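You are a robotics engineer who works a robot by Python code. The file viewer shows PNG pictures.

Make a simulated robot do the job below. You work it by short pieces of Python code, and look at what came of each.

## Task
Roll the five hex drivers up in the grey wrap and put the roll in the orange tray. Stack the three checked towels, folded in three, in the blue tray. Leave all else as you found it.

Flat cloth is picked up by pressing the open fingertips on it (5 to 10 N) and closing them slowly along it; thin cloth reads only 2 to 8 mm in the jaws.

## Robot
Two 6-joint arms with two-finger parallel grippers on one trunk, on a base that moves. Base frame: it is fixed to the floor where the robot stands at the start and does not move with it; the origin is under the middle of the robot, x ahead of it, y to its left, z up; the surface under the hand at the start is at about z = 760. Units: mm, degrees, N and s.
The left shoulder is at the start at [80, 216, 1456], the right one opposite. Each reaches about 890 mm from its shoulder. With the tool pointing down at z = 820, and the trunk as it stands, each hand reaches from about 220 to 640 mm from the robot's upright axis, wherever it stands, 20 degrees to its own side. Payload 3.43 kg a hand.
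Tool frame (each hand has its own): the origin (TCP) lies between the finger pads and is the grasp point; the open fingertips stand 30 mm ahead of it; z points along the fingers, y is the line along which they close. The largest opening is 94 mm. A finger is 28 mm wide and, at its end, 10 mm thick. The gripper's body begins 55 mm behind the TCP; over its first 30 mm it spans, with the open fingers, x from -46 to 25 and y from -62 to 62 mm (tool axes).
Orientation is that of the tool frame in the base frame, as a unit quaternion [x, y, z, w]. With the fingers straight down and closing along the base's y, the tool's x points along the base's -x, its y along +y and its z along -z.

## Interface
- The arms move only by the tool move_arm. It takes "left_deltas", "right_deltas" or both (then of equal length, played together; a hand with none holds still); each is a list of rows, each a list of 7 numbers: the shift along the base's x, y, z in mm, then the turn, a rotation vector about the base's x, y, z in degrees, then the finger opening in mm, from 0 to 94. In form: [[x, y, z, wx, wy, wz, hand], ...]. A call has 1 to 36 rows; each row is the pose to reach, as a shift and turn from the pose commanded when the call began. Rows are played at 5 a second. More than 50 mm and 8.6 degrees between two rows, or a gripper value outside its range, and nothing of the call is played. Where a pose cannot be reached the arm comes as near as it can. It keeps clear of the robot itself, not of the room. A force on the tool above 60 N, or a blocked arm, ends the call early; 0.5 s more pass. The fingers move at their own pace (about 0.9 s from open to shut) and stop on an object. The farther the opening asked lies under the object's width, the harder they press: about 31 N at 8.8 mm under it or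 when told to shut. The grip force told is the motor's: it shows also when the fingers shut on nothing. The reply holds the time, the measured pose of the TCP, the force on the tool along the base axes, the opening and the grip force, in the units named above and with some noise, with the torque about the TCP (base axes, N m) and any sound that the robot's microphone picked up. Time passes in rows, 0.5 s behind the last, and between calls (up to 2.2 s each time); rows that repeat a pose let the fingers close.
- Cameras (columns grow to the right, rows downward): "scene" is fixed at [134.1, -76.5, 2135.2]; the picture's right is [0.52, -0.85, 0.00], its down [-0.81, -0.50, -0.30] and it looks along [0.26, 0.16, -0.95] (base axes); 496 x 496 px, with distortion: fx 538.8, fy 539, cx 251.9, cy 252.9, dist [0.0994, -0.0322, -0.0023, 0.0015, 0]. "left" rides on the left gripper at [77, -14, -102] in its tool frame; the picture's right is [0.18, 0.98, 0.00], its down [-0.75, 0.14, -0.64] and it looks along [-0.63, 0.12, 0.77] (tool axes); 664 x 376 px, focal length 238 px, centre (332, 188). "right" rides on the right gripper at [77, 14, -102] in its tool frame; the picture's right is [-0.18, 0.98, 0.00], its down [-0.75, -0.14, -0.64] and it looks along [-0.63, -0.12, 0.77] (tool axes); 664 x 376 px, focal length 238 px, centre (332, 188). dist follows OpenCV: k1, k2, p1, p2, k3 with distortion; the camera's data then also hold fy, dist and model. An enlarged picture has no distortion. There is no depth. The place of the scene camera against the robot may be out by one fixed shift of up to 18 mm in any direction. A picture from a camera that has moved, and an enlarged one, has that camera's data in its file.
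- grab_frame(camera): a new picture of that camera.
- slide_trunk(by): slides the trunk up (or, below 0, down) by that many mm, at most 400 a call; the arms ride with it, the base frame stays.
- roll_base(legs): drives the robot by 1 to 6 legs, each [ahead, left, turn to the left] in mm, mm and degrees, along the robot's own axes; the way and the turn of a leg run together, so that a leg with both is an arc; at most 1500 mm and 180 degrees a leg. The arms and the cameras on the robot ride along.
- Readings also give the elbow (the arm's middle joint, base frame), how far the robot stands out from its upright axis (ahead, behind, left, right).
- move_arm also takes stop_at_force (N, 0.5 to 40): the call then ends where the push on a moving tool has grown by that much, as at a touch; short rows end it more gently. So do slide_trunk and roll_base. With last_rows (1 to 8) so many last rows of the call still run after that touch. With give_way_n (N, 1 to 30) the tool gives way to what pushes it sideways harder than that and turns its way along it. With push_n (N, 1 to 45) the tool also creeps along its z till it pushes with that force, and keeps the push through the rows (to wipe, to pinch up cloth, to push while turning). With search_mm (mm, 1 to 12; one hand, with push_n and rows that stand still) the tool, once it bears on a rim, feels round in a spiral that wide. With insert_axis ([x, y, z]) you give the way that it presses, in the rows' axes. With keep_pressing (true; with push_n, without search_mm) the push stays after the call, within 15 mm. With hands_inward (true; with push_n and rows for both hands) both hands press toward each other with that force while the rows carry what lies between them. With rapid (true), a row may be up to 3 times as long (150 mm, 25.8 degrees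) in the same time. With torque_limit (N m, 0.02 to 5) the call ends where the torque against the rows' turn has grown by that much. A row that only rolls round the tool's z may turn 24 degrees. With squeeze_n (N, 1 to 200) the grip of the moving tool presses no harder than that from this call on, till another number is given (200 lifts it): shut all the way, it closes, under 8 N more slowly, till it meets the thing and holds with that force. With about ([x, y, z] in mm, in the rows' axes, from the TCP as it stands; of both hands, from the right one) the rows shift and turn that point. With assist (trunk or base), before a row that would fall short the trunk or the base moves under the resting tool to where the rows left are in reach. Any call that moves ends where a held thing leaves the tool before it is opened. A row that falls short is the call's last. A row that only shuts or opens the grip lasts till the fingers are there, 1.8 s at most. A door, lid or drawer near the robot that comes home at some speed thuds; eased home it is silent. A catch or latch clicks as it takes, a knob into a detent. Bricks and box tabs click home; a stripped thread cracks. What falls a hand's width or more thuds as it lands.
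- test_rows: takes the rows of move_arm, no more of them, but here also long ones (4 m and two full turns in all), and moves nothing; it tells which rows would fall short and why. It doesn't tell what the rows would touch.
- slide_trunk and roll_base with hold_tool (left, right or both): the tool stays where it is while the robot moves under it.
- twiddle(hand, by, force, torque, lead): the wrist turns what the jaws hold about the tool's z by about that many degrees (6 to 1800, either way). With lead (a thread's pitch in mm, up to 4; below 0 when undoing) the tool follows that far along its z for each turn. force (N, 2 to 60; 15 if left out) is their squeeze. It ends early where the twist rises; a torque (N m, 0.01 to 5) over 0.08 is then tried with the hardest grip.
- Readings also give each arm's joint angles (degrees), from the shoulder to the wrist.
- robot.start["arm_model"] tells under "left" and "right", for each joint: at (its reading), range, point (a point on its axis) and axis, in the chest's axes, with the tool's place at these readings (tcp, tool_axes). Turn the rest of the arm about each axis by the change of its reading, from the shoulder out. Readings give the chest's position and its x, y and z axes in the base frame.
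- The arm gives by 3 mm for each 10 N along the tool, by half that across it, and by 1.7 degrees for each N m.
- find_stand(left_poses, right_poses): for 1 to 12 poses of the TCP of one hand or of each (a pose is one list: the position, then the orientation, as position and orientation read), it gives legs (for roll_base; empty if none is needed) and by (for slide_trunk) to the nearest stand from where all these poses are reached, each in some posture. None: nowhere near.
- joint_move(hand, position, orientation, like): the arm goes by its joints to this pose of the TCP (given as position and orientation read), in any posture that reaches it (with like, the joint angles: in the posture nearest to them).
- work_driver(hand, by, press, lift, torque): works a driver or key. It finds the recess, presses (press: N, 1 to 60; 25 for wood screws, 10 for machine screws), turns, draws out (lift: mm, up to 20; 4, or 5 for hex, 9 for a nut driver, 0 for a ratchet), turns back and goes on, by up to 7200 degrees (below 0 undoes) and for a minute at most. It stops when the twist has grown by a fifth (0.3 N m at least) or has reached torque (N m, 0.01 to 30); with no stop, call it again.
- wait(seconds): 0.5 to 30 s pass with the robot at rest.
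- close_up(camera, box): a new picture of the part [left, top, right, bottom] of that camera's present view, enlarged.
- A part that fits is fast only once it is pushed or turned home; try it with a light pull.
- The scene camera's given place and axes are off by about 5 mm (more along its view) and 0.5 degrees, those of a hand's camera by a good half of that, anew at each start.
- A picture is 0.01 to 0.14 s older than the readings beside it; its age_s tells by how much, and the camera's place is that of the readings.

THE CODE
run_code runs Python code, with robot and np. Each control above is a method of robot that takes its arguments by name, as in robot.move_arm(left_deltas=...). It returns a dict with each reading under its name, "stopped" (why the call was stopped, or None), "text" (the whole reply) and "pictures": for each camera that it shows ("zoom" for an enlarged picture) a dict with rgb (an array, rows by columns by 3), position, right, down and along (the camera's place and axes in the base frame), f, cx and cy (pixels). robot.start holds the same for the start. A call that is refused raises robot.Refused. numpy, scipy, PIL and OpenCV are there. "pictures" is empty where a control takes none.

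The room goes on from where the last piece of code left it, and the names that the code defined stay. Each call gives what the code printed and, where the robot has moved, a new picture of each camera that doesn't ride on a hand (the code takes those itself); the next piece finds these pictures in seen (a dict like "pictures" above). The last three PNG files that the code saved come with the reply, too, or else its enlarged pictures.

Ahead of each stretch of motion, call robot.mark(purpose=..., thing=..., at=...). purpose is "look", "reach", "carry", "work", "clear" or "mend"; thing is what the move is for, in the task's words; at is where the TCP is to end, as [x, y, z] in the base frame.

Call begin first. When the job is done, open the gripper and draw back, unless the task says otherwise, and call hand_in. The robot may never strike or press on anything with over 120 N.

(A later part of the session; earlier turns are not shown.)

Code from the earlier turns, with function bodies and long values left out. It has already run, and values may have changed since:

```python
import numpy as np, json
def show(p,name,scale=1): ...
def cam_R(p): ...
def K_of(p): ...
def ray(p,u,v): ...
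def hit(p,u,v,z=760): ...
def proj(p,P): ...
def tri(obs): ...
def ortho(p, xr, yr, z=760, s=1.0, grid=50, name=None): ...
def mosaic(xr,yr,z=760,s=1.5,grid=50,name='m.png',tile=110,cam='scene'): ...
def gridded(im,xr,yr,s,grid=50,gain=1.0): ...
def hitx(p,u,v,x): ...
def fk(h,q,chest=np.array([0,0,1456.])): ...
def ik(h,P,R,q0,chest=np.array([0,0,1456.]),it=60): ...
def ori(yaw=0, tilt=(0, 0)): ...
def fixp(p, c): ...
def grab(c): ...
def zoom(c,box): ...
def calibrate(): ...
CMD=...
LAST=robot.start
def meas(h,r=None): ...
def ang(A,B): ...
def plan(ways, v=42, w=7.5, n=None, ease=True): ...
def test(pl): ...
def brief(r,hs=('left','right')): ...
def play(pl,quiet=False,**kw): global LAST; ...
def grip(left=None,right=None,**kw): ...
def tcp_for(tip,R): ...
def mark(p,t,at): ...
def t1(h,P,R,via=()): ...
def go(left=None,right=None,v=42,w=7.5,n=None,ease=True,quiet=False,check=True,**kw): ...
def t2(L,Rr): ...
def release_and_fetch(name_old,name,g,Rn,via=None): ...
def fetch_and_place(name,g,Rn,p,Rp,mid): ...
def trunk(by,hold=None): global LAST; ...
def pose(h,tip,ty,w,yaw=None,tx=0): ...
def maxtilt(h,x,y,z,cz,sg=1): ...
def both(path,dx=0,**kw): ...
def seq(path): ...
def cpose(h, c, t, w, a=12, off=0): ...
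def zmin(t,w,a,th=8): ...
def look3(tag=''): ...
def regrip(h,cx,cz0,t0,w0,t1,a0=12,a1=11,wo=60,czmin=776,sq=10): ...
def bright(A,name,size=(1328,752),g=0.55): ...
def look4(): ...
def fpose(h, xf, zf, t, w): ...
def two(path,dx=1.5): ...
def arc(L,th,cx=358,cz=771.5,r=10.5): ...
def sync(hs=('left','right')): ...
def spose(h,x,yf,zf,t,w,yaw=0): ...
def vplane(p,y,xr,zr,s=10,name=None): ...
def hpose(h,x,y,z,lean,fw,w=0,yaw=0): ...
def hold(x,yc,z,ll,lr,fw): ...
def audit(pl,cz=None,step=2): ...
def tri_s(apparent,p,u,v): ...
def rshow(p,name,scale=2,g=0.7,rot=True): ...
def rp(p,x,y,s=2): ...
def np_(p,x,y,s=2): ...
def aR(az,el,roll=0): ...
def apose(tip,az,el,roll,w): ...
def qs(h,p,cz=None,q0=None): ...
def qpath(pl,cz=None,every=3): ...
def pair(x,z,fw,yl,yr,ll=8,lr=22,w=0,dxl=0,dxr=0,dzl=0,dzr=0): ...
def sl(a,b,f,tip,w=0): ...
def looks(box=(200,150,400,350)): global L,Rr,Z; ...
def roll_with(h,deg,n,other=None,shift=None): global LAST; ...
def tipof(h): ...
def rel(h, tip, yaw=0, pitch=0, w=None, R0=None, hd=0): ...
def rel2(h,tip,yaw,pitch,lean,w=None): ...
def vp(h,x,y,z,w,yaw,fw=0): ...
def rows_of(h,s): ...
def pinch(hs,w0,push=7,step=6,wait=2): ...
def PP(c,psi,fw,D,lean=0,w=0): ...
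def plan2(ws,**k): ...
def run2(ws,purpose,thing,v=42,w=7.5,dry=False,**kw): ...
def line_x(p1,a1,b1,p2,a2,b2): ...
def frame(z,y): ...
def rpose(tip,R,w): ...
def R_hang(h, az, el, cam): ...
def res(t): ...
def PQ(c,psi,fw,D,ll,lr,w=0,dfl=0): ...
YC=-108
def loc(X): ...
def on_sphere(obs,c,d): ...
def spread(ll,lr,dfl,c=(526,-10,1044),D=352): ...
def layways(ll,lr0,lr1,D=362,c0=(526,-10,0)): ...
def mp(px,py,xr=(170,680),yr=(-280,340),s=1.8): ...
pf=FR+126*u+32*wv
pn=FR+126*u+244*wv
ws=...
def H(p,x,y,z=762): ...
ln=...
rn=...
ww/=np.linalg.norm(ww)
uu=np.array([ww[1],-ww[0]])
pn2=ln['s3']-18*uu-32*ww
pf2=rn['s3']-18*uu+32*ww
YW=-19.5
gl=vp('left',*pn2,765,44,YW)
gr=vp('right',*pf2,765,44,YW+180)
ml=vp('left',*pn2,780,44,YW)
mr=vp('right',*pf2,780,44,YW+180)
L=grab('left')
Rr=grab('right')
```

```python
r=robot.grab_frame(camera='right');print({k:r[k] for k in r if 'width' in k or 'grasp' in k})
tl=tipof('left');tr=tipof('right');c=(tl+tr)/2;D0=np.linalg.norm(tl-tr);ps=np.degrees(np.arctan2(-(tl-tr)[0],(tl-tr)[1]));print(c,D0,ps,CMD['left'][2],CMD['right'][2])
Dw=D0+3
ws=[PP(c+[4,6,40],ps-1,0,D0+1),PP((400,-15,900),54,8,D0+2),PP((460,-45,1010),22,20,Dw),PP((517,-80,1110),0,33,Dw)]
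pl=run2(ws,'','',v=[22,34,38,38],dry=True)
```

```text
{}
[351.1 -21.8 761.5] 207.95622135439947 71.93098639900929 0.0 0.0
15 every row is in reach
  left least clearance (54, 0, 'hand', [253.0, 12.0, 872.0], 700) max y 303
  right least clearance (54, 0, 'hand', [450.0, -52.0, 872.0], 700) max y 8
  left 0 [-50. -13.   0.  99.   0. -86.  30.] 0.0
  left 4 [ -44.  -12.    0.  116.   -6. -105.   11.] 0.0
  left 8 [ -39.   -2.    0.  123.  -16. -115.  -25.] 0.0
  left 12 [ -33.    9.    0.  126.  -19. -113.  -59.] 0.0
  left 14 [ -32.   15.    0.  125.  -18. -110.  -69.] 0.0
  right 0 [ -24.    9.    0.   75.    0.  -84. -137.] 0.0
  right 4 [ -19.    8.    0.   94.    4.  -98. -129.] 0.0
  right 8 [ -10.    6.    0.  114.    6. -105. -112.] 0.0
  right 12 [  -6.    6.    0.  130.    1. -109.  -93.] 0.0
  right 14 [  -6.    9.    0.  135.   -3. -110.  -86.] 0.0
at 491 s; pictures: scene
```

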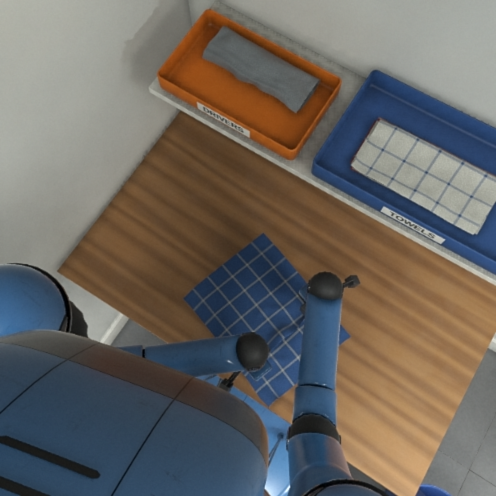

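```python
r=run2(ws,'carry','blue checked towel',v=[20,34,38,38])
if not r['stopped'] and min(r['left_width'],r['right_width'])>1.5:
    sync();trunk(80)
looks((250,170,450,370))
```

```text
15 every row is in reach
  left least clearance (53, 0, 'hand', [253.0, 12.0, 871.0], 700) max y 303
  right least clearance (52, 0, 'hand', [450.0, -52.0, 870.0], 700) max y 8
  left [ 501.4   26.2 1132.5] F [ 0.8  1.3 -3.7] w 2.2 g 31.0 q [ -32.   15.    0.  125.  -18. -110.  -69.]
  right [ 500.7 -185.7 1132.4] F [-0.9 -0.1  0.7] w 2.7 g 3.7 q [  -6.    8.    0.  135.   -3. -110.  -86.]
  t 494.6 chest z 1427.1 stopped None ["left joints allow a turn about the tool's z of: [100.0, -240.0]", "right joints allow a turn about the tool's z of: [250.0, -80.0]"]
  sync left [ 0.7  0.7 -2.7]
  sync right [ 0.  -0.2 -2.8]
  left [ 501.    26.1 1212.2] F [-0.3  1.8 -1.3] w 2.2 g 30.8 q [ -32.   15.    0.  125.  -18. -110.  -69.]
  right [ 499.5 -185.1 1211.9] F [-1.   0.2  1.2] w 2.7 g 3.5 q [  -6.    8.    0.  135.   -3. -110.  -86.]
  t 496.4 chest z 1507.3 stopped None []
at 497 s; pictures: scene, l.png, r.png, z.png
```

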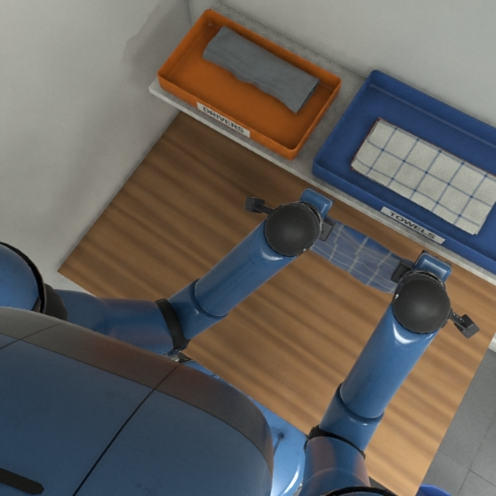

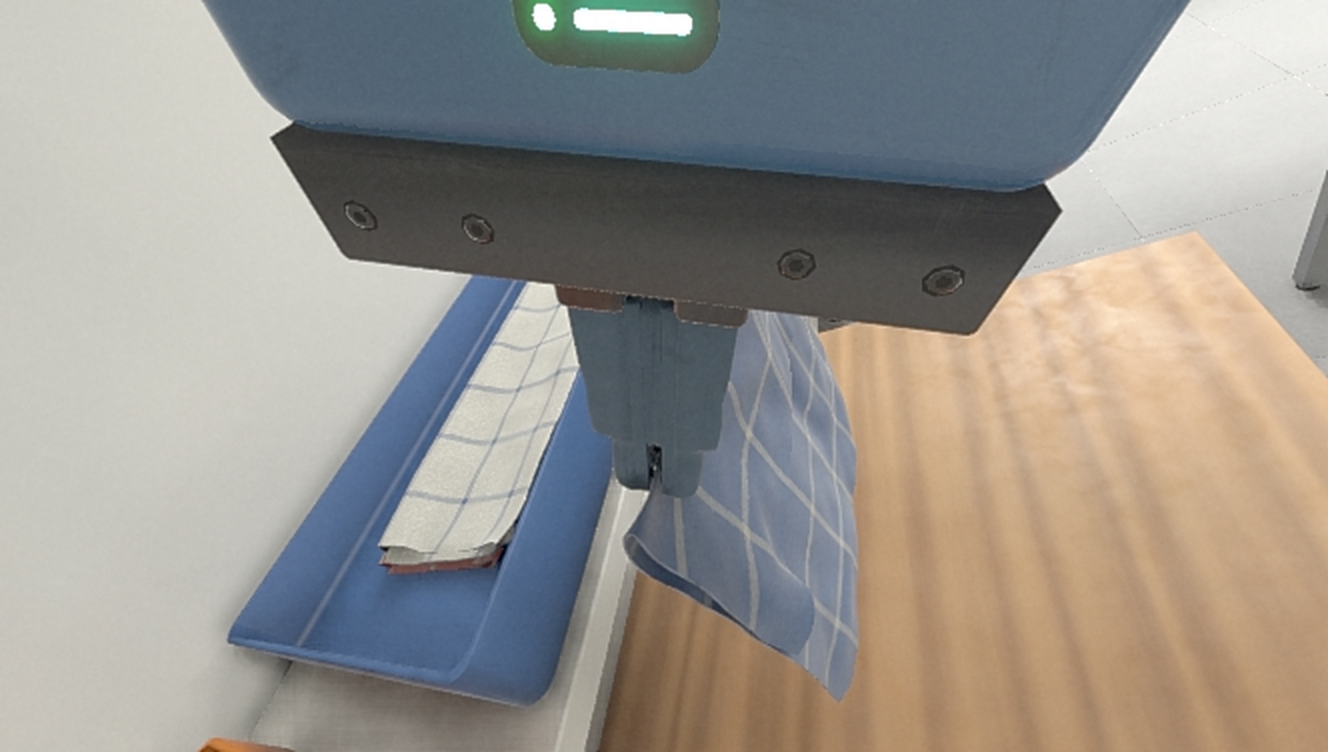

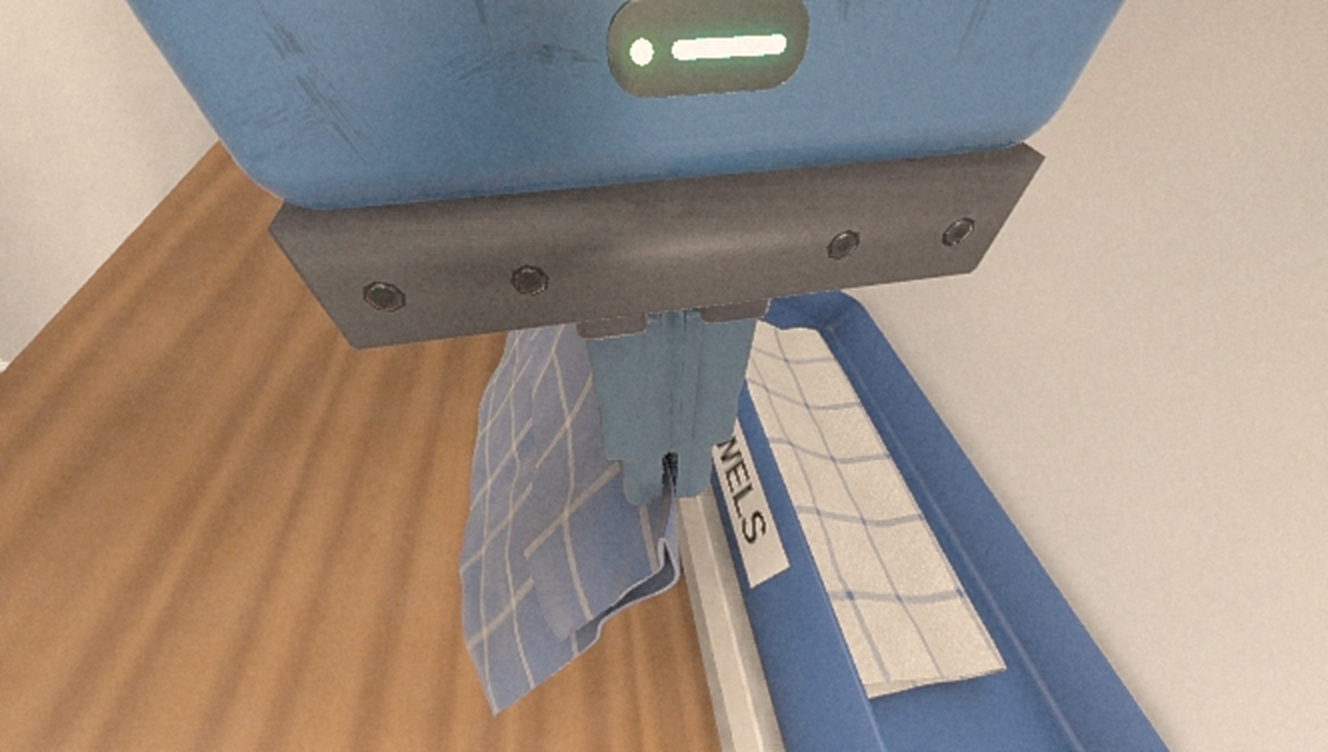

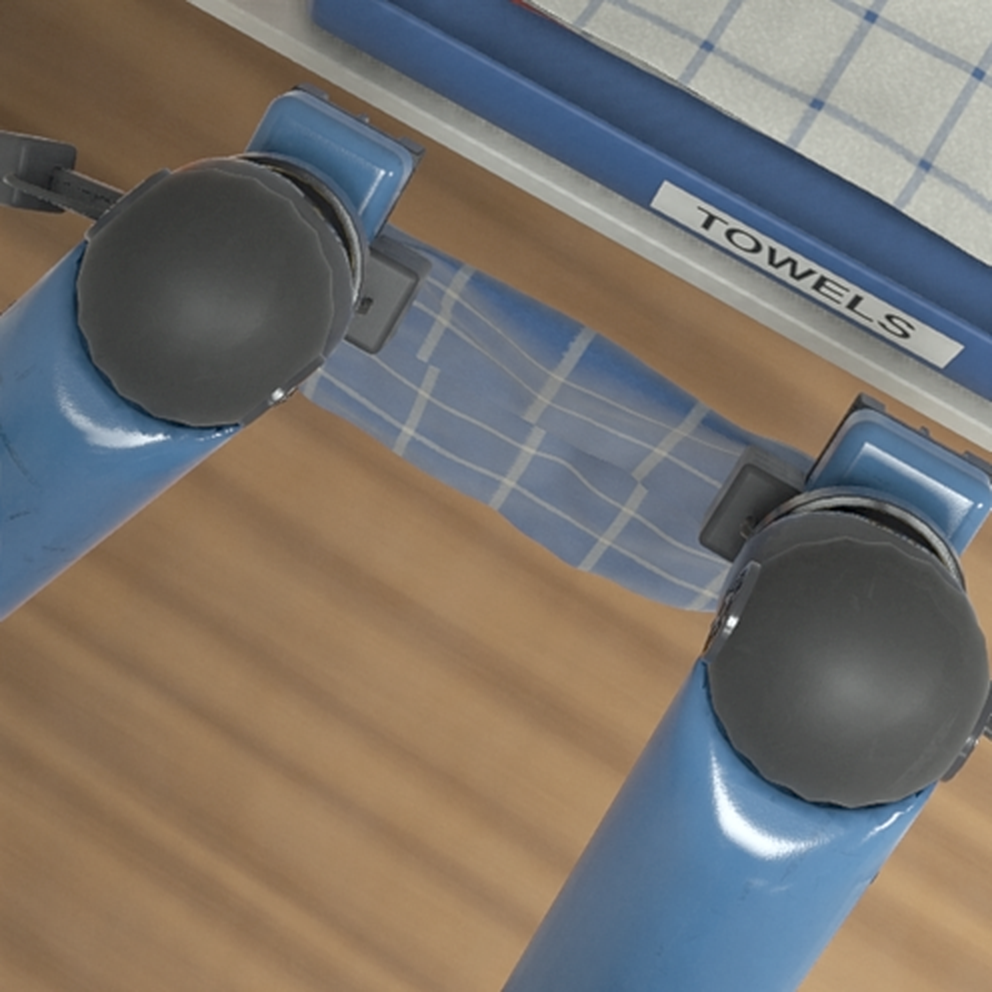

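```python
Rz=zoom('right',(290,70,400,180)); rshow(Rz,'r.png',2,0.55)
Lz=zoom('left',(280,70,390,180)); rshow(Lz,'lz.png',2,0.55)
def hx(p,x,y,X,ax=1):
    _,u_,v_=rp(p,x,y);r_=ray(p,u_,v_);o=np.array(p['position']);return (o+r_*(X-o[ax])/r_[ax]).round(1)
yl=tipof('left')[1]+32;yr=tipof('right')[1]-32
print(tipof('left'),tipof('right'))
print('L bottom',hx(L,840,700,yl),'short',hx(L,800,652,yl),'crease',hx(L,626,538,yl))
print('R bottom',hx(Rr,494,714,yr),'short',hx(Rr,560,640,yr),'crease',hx(Rr,662,541,yr))
m=mosaic((590,880),(-330,120),1130,s=2.5)
```

```text
[ 517.7   26.2 1187.5] [ 517.  -185.7 1187.4]
L bottom [526.8  58.2 988.9] short [ 511.    58.2 1087.5] crease [ 516.    58.2 1196.9]
R bottom [ 536.6 -217.7  975.9] short [ 513.4 -217.7 1115.2] crease [ 503.5 -217.7 1197.4]
at 497 s; pictures: r.png, lz.png, m.png
```

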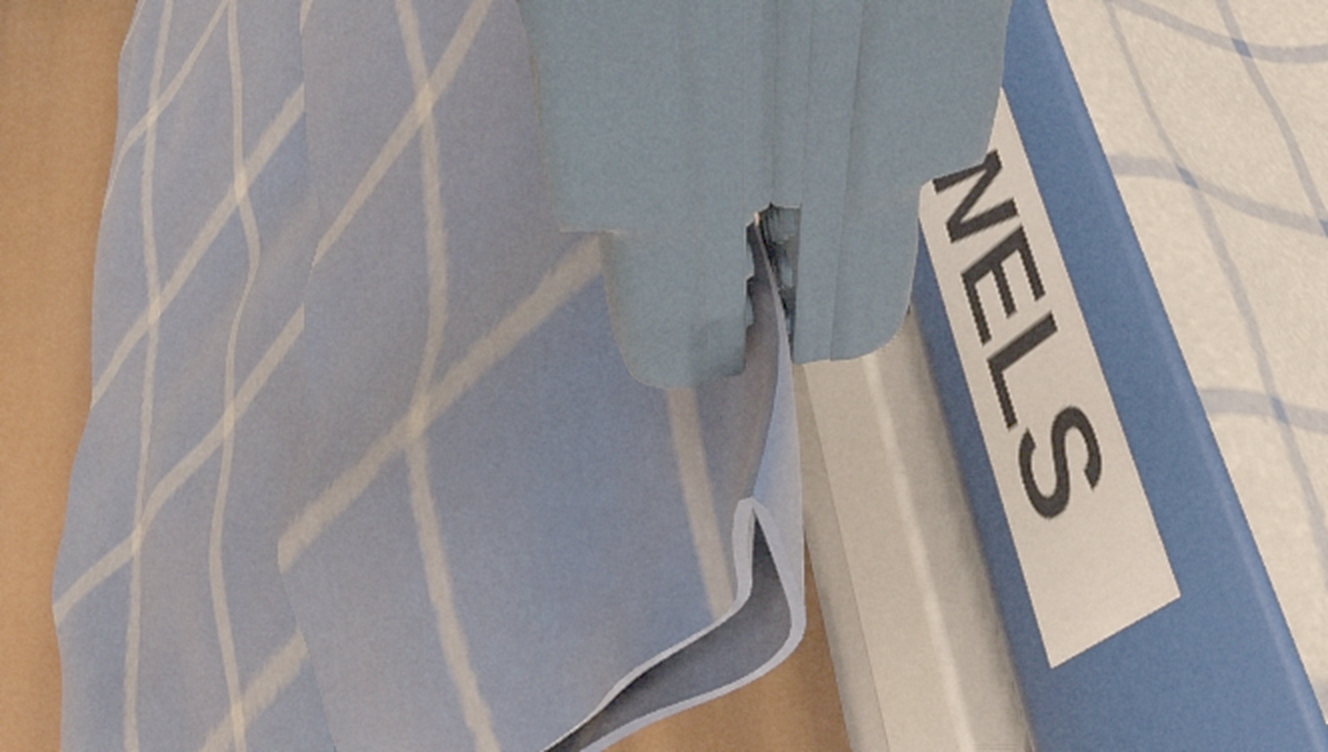

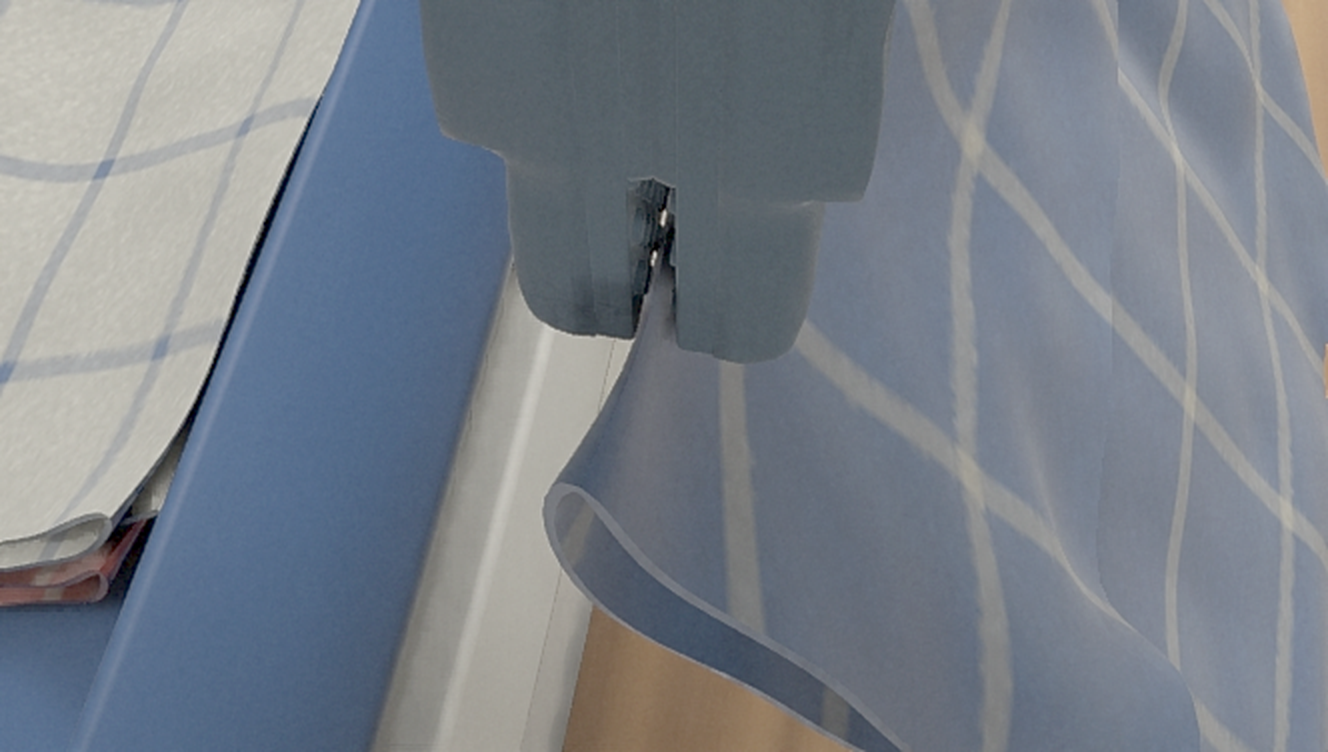

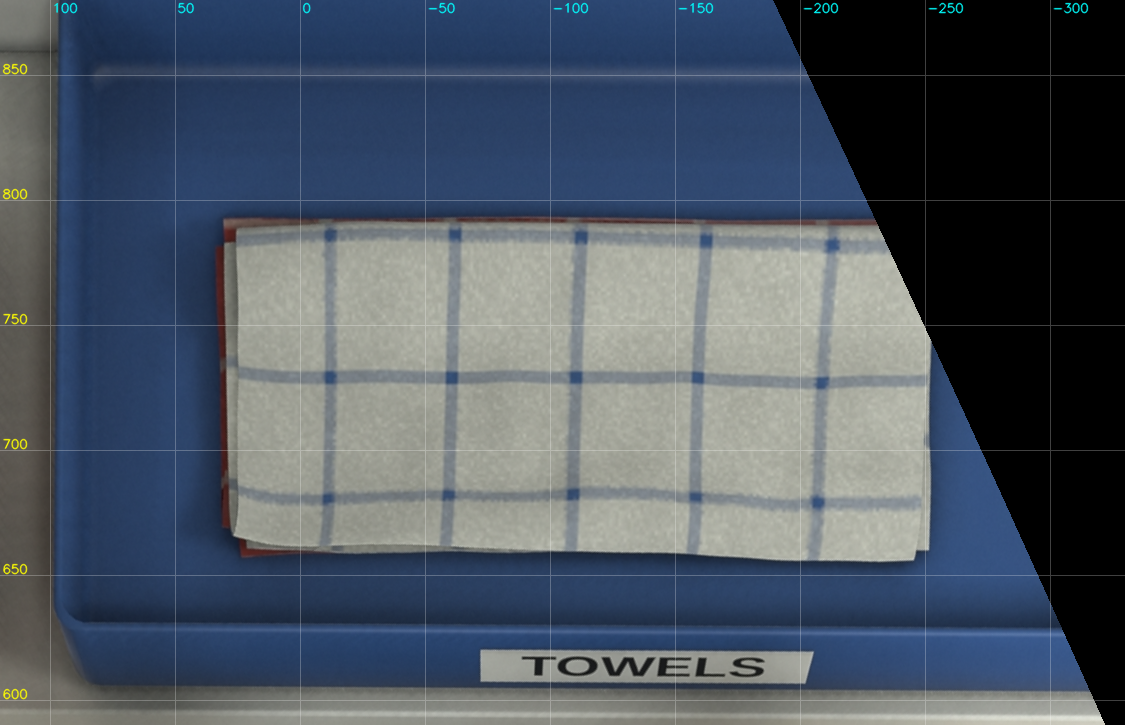

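```python
def TP(x,z,fw,w=0): return PP((x,YC,z),0,fw,Dw,0,w)
ws=[PP((552,-98,1290),0,48,Dw),PP((578,YC,1385),0,62,Dw),TP(640,1362,55),TP(710,1320,49),TP(778,1269,45),TP(822,1243,42)]
r=run2(ws,'carry','blue checked towel',v=[36,34,28,28,26,20])
L=grab('left'); rshow(L,'l.png',2,0.7)
Rr=grab('right'); rshow(Rr,'r.png',2,0.7)
m=mosaic((590,880),(-330,120),1130,s=2.5)
```

```text
18 every row is in reach
  left least clearance (53, 17, 'hand', [755.0, -3.0, 1317.0], 0) max y 190
  right least clearance (53, 17, 'hand', [755.0, -213.0, 1317.0], 0) max y -132
  left [ 801.8   -2.7 1265.1] F [ 0.   1.4 -1.1] w 2.2 g 31.0 q [-20.  54.   0.  59. -14. -73. -70.]
  right [ 801.9 -213.7 1264.5] F [-1.4  0.1  2.6] w 2.7 g 3.4 q [ -0.  47.   0.  73.  -0. -78. -90.]
  t 501.5 chest z 1507.2 stopped None ["left joints allow a turn about the tool's z of: [100.0, -240.0]", "right joints allow a turn about the tool's z of: [260.0, -80.0]"]
at 502 s; pictures: scene, l.png, r.png, m.png
```

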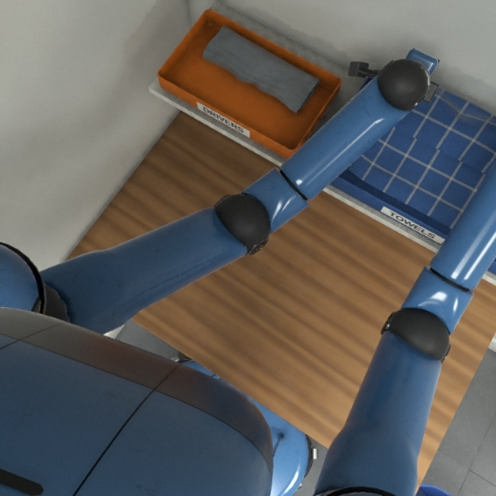

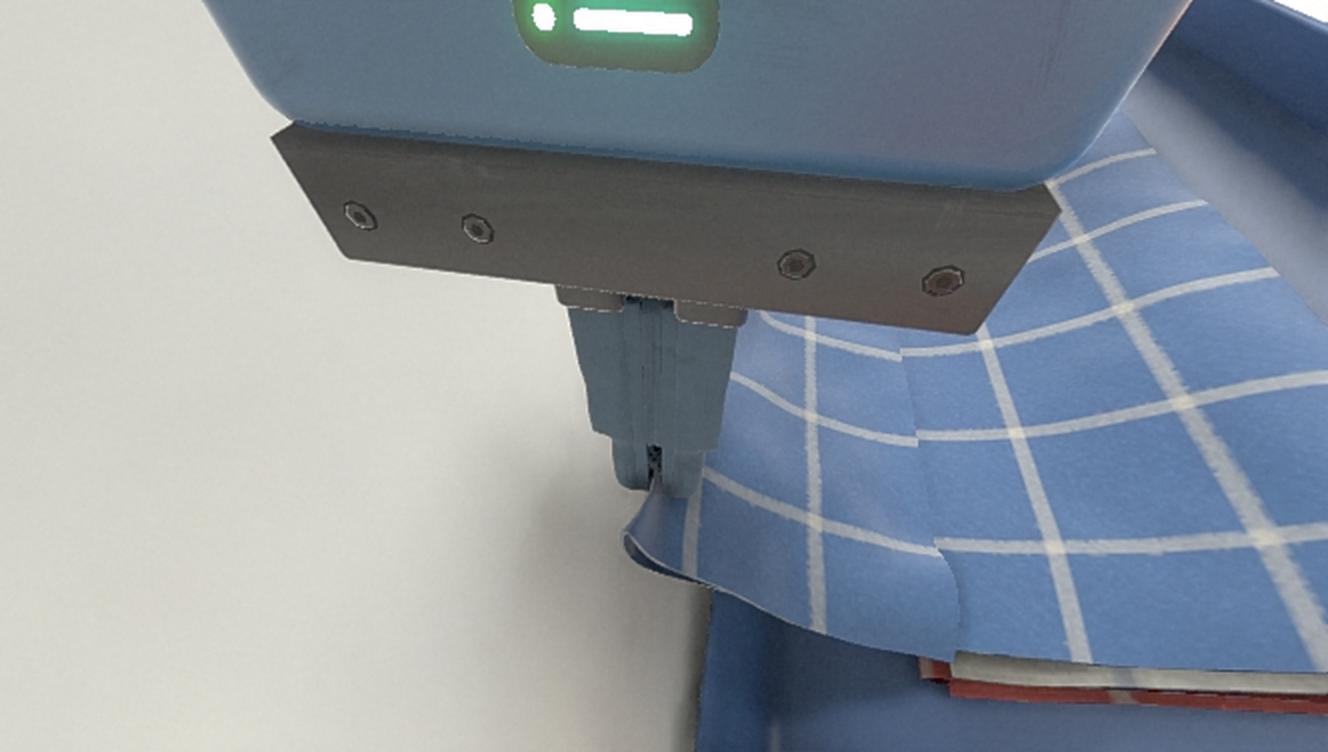

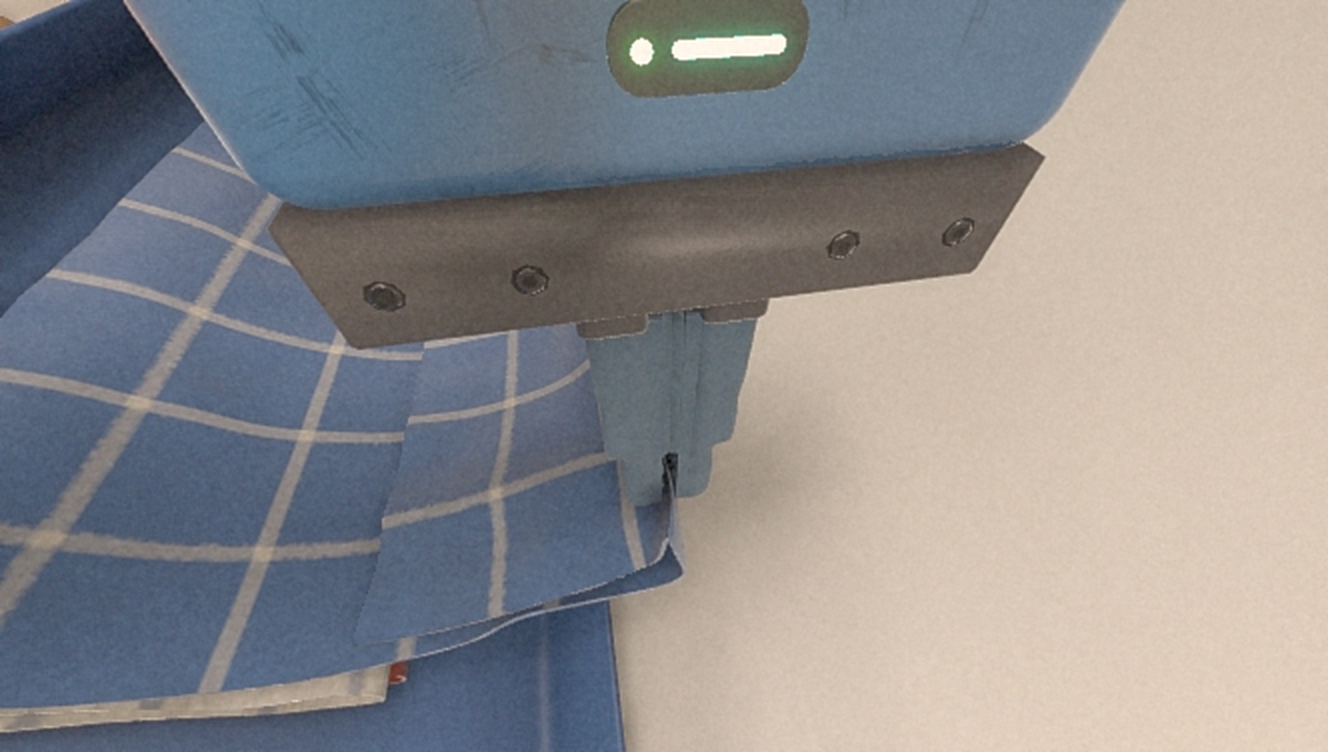

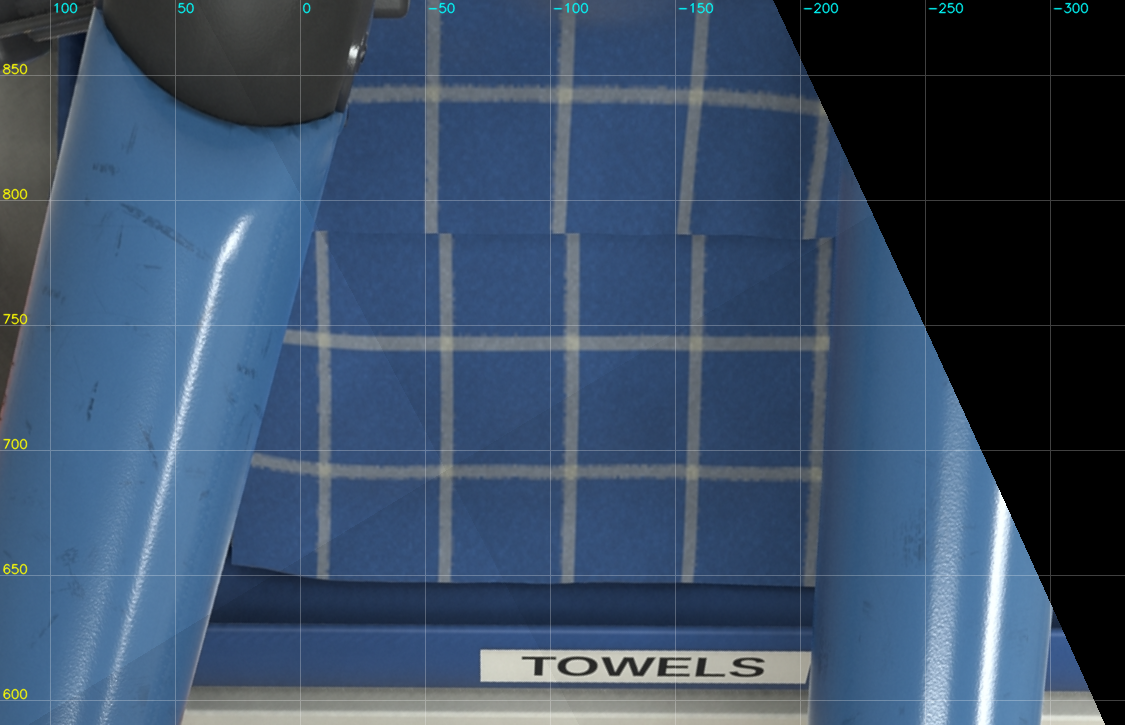

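```python
ws=[TP(839,1243,43),TP(832,1234,42),TP(792,1222,41),TP(747,1192,38),TP(704,1158,35)]
r=run2(ws,'work','blue checked towel',v=[12,12,24,24,22])
L=grab('left'); rshow(L,'l.png',2,0.7)
Rr=grab('right'); rshow(Rr,'r.png',2,0.7)
m=mosaic((590,880),(-330,120),1135,s=2.5)
```

```text
10 every row is in reach
  left least clearance (18, 9, 'hand', [647.0, -3.0, 1240.0], 1120) max y 166
  right least clearance (18, 9, 'hand', [647.0, -213.0, 1240.0], 1120) max y -155
  left [ 686.7   -2.7 1181.7] F [ 0.9  1.4 -0.8] w 2.2 g 31.2 q [-24.  35.   0.  83. -14. -86. -69.]
  right [ 686.5 -212.7 1182.2] F [-0.1 -0.2  3. ] w 2.6 g 3.6 q [ -0.  28.   0.  96.  -0. -88. -90.]
  t 504.0 chest z 1507.3 stopped None ["left joints allow a turn about the tool's z of: [100.0, -240.0]", "right joints allow a turn about the tool's z of: [260.0, -80.0]"]
at 504 s; pictures: scene, l.png, r.png, m.png
```

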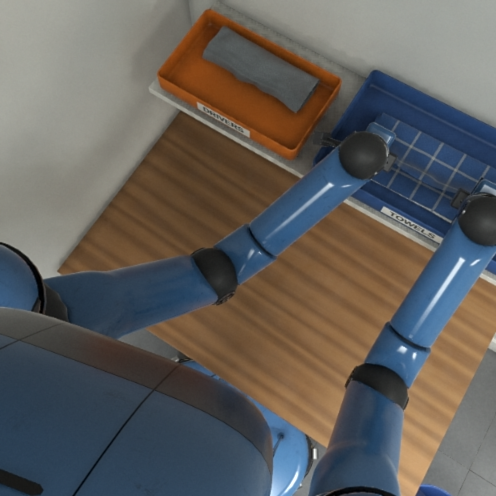

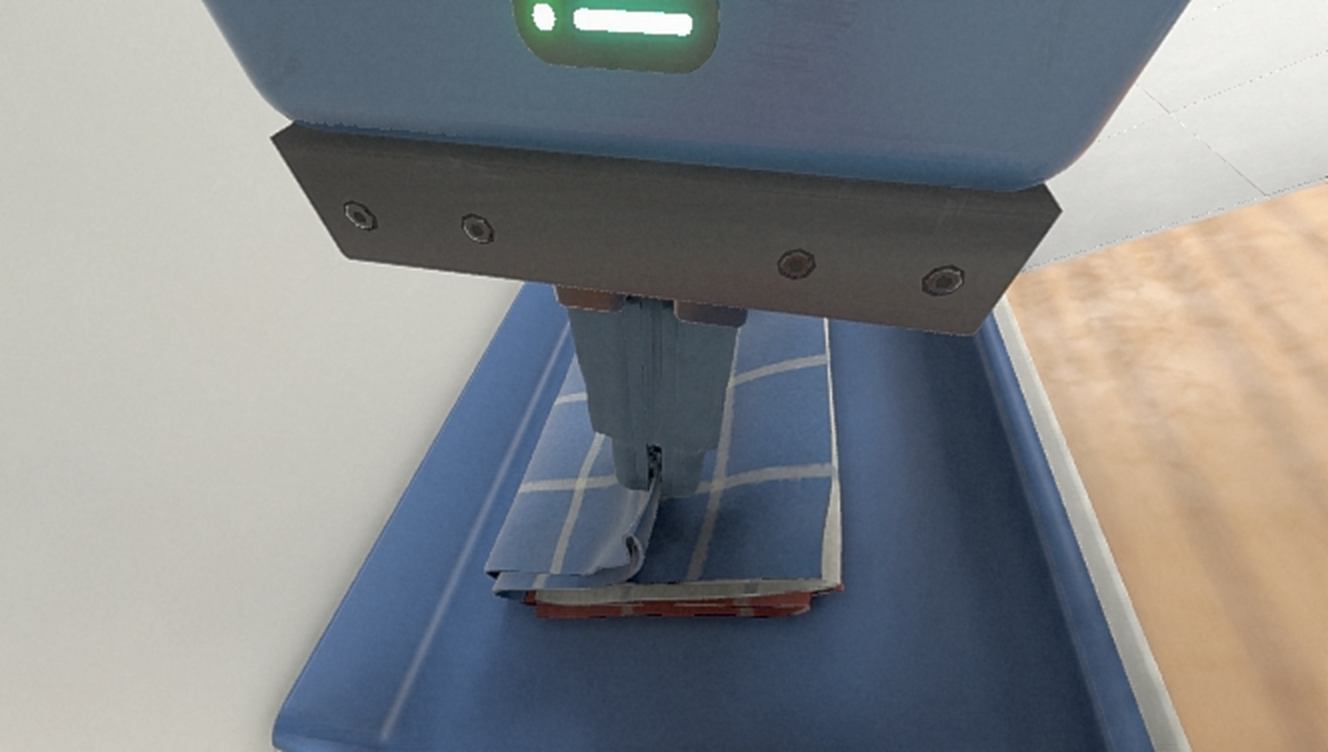

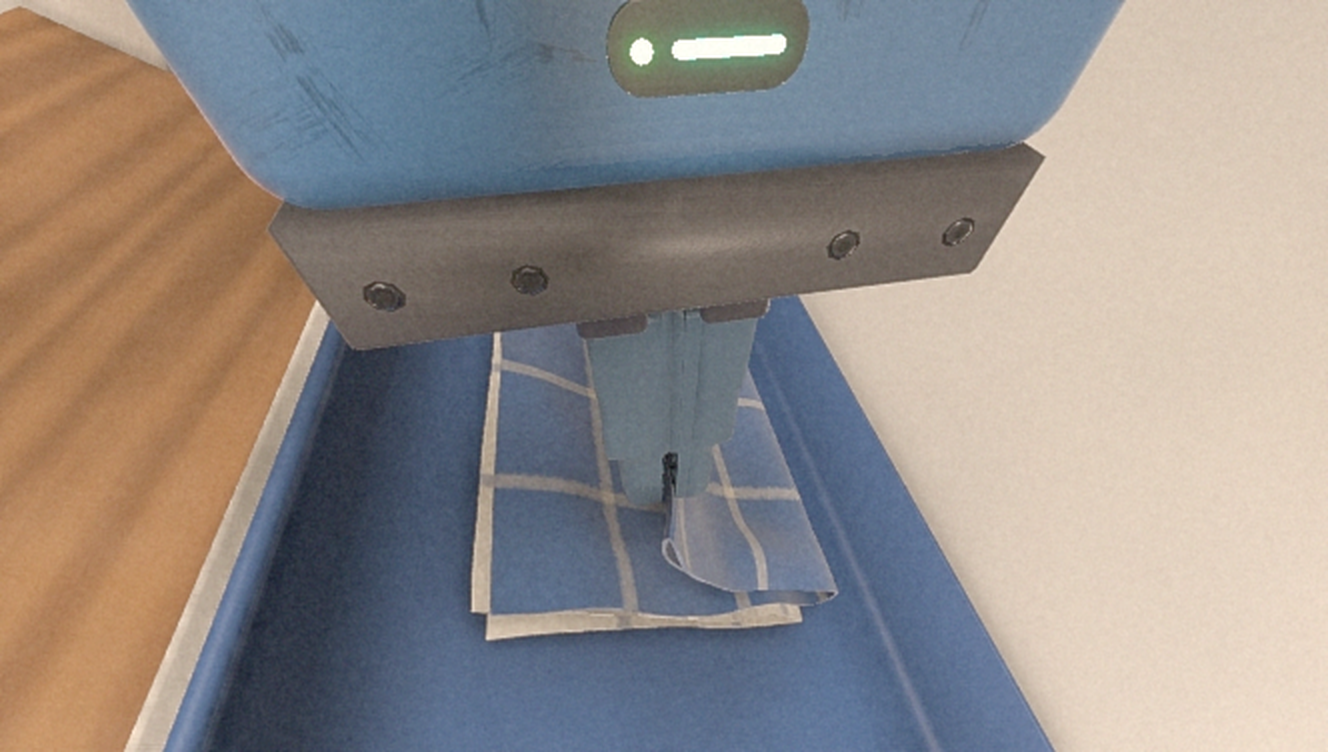

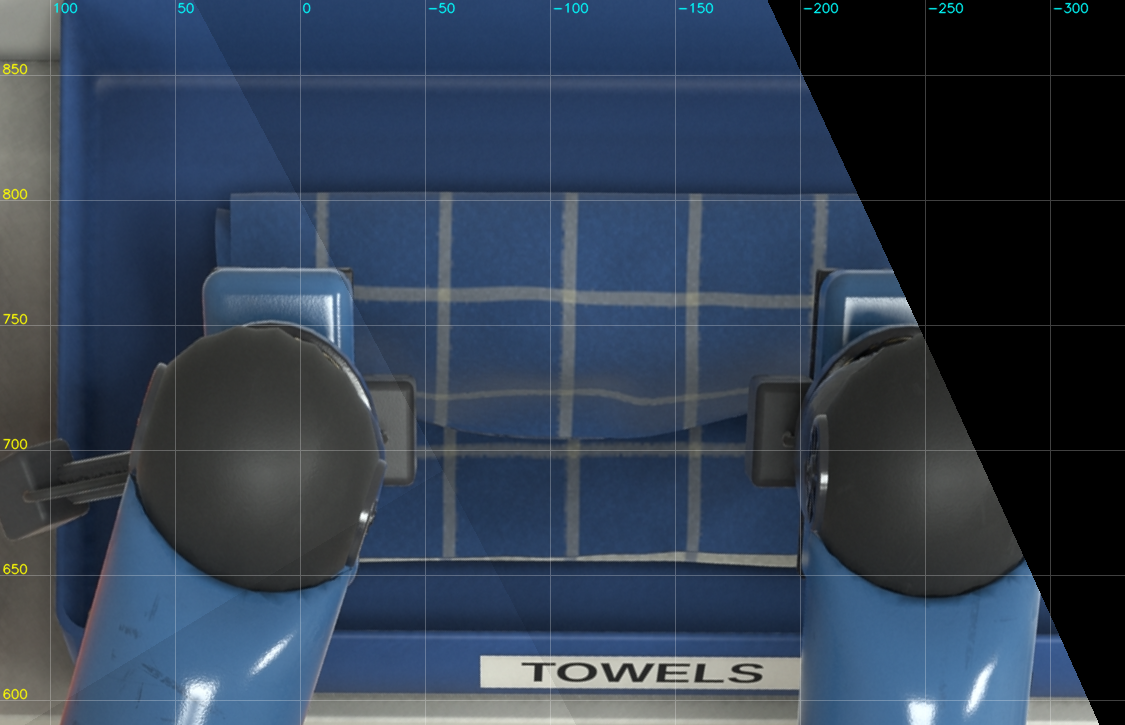

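```python
xb=661
r=run2([TP(xb+17,1149,35),TP(xb+11,1140,35)],'work','blue checked towel',v=[16,10],stop_at_force=10)
L=grab('left'); rshow(L,'l.png',2,0.7)
Rr=grab('right'); rshow(Rr,'r.png',2,0.7)
m=mosaic((590,880),(-330,120),1138,s=2.5)
```

```text
4 every row is in reach
  left least clearance (-5, 3, 'hand', [615.0, -3.0, 1222.0], 1120) max y 173
  right least clearance (-5, 3, 'hand', [615.0, -213.0, 1222.0], 1120) max y -155
  left [ 655.    -2.6 1164.6] F [ 0.3  2.1 -0.5] w 2.2 g 30.9 q [-26.  30.   0.  90. -14. -87. -68.]
  right [ 654.2 -212.9 1164.4] F [ 0.9 -1.7  1.2] w 2.6 g 4.3 q [ -0.  22.   0. 102.  -0. -89. -90.]
  t 506.0 chest z 1507.3 stopped None ["left joints allow a turn about the tool's z of: [100.0, -240.0]", "right joints allow a turn about the tool's z of: [260.0, -80.0]"]
at 506 s; pictures: scene, l.png, r.png, m.png
```

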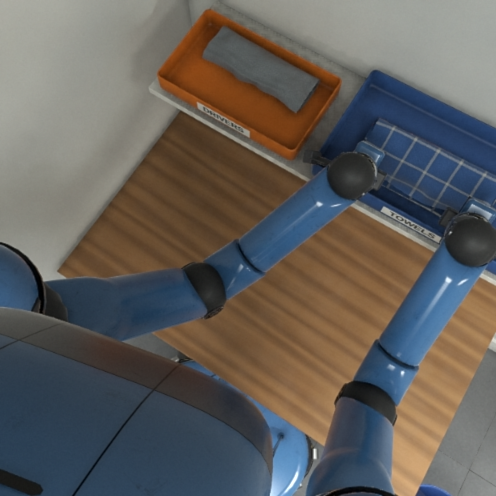

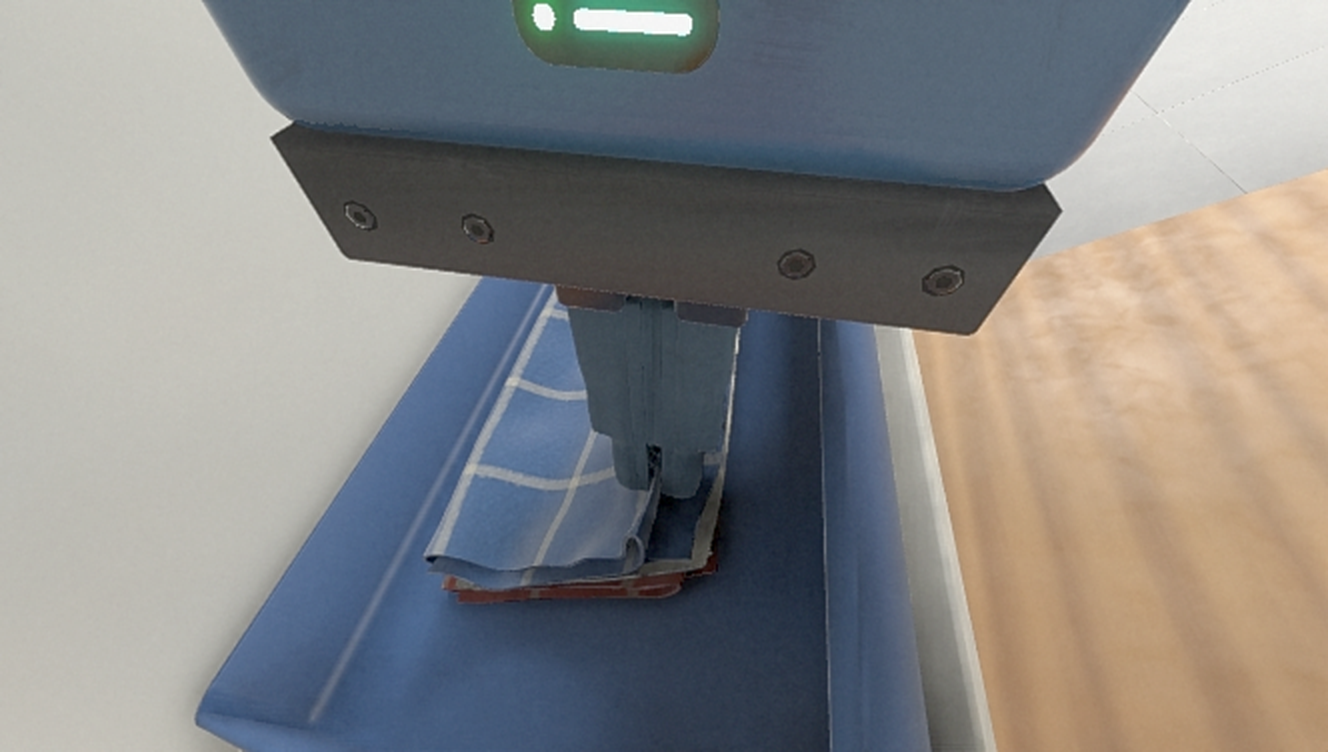

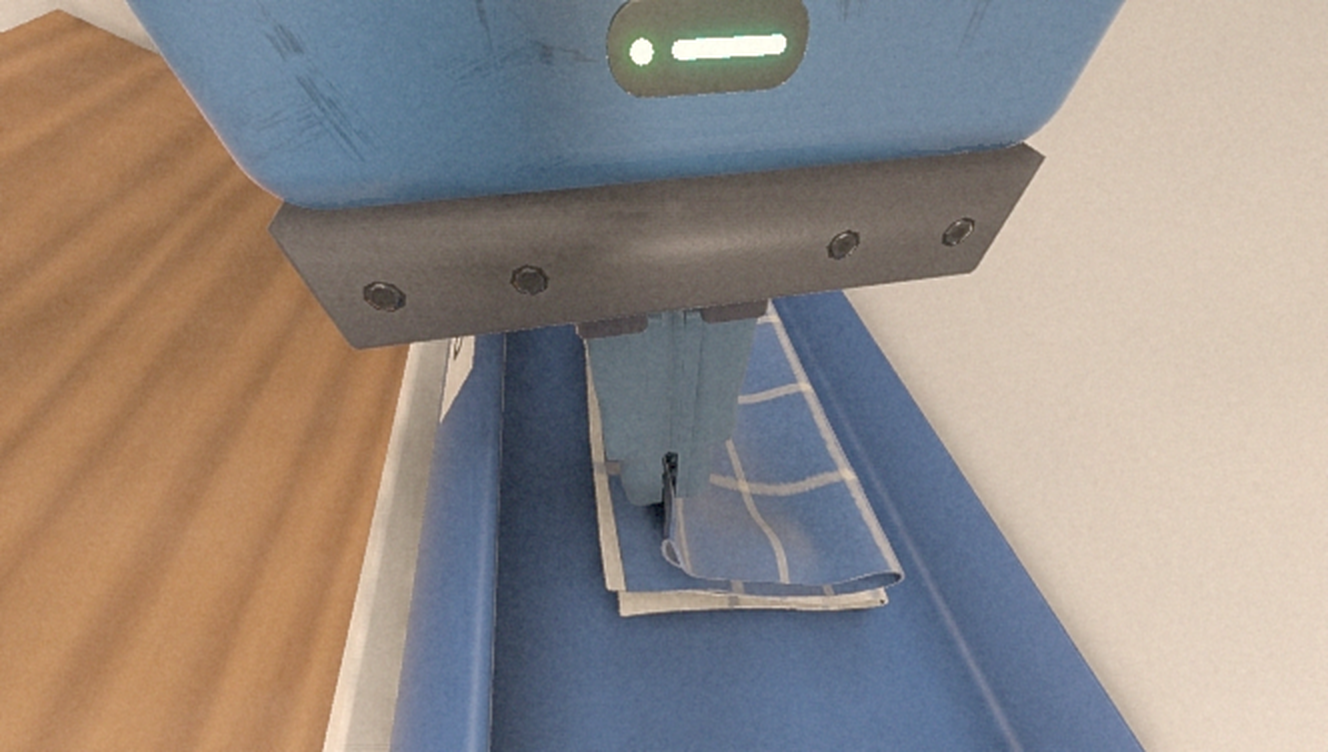

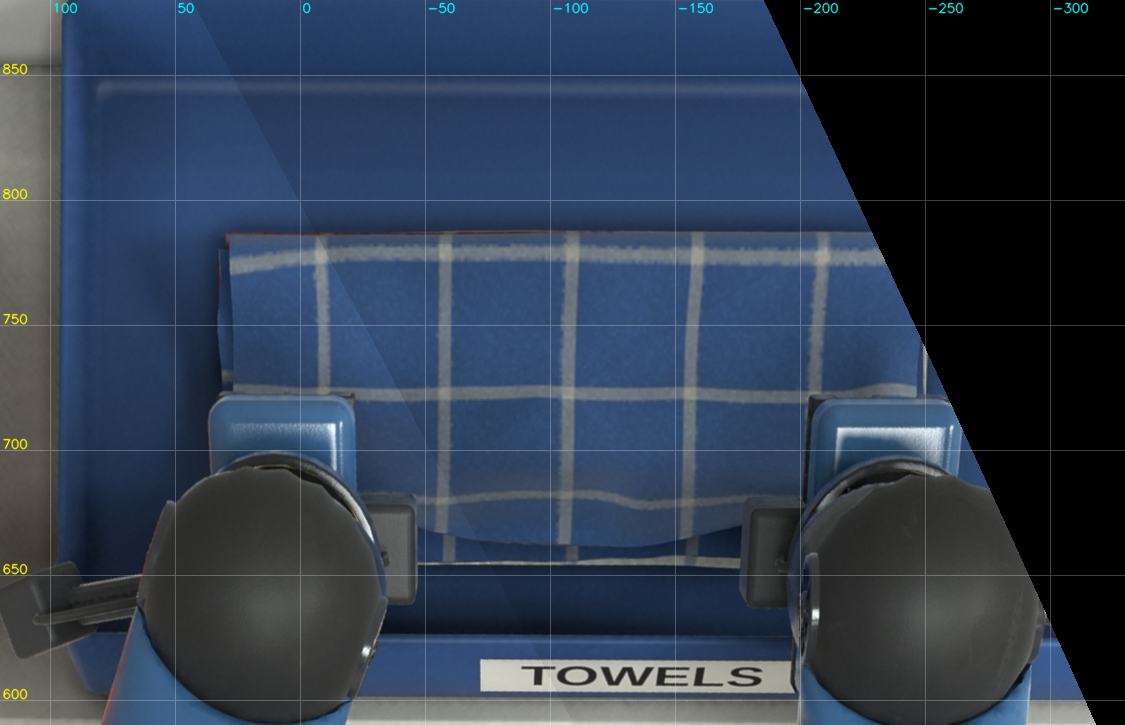

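```python
a=TP(674,1142,35,15)
mark('clear','blue checked towel',TP(545,1205,35,15)[0][0])
play({'left':[a[0],a[0],a[0]],'right':[a[1],a[1],a[1]]})
print(LAST['left_width'],LAST['right_width'])
assert min(LAST['left_width'],LAST['right_width'])>12
r=run2([TP(661,1168,35,15),TP(620,1208,35,24),TP(545,1205,35,40)],'clear','blue checked towel',v=[14,26,30])
L=grab('left'); rshow(L,'l.png',2,0.7)
Rr=grab('right'); rshow(Rr,'r.png',2,0.7)
m=mosaic((590,880),(-330,120),1138,s=2.5)
```

```text
left [ 656.4   -2.1 1165.9] F [ 0.2  1.3 -1.3] w 15.2 g 0.1 q [-25.  30.   0.  89. -14. -87. -68.]
  right [ 656.6 -213.5 1166. ] F [-0.2  0.1  1.5] w 14.6 g 0.0 q [ -0.  23.   0. 101.  -0. -89. -90.]
  t 506.7 chest z 1507.3 stopped None ["left joints allow a turn about the tool's z of: [100.0, -240.0]", "right joints allow a turn about the tool's z of: [260.0, -80.0]"]
15.2 14.6
8 every row is in reach
  left least clearance (3, 0, 'hand', [615.0, -3.0, 1230.0], 1120) max y 175
  right least clearance (3, 0, 'hand', [615.0, -213.0, 1230.0], 1120) max y -155
  left [ 526.5   -2.6 1229.4] F [ 1.9  1.6 -0.8] w 39.9 g 0.0 q [ -34.   20.    0.  119.  -20. -108.  -68.]
  right [ 526.  -213.3 1230.3] F [0.2 0.4 1.6] w 39.6 g 0.1 q [  -0.   12.    0.  132.   -0. -109.  -90.]
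  t 509.4 chest z 1507.3 stopped None ["left joints allow a turn about the tool's z of: [100.0, -240.0]", "right joints allow a turn about the tool's z of: [260.0, -80.0]"]
at 509 s; pictures: scene, l.png, r.png, m.png
```

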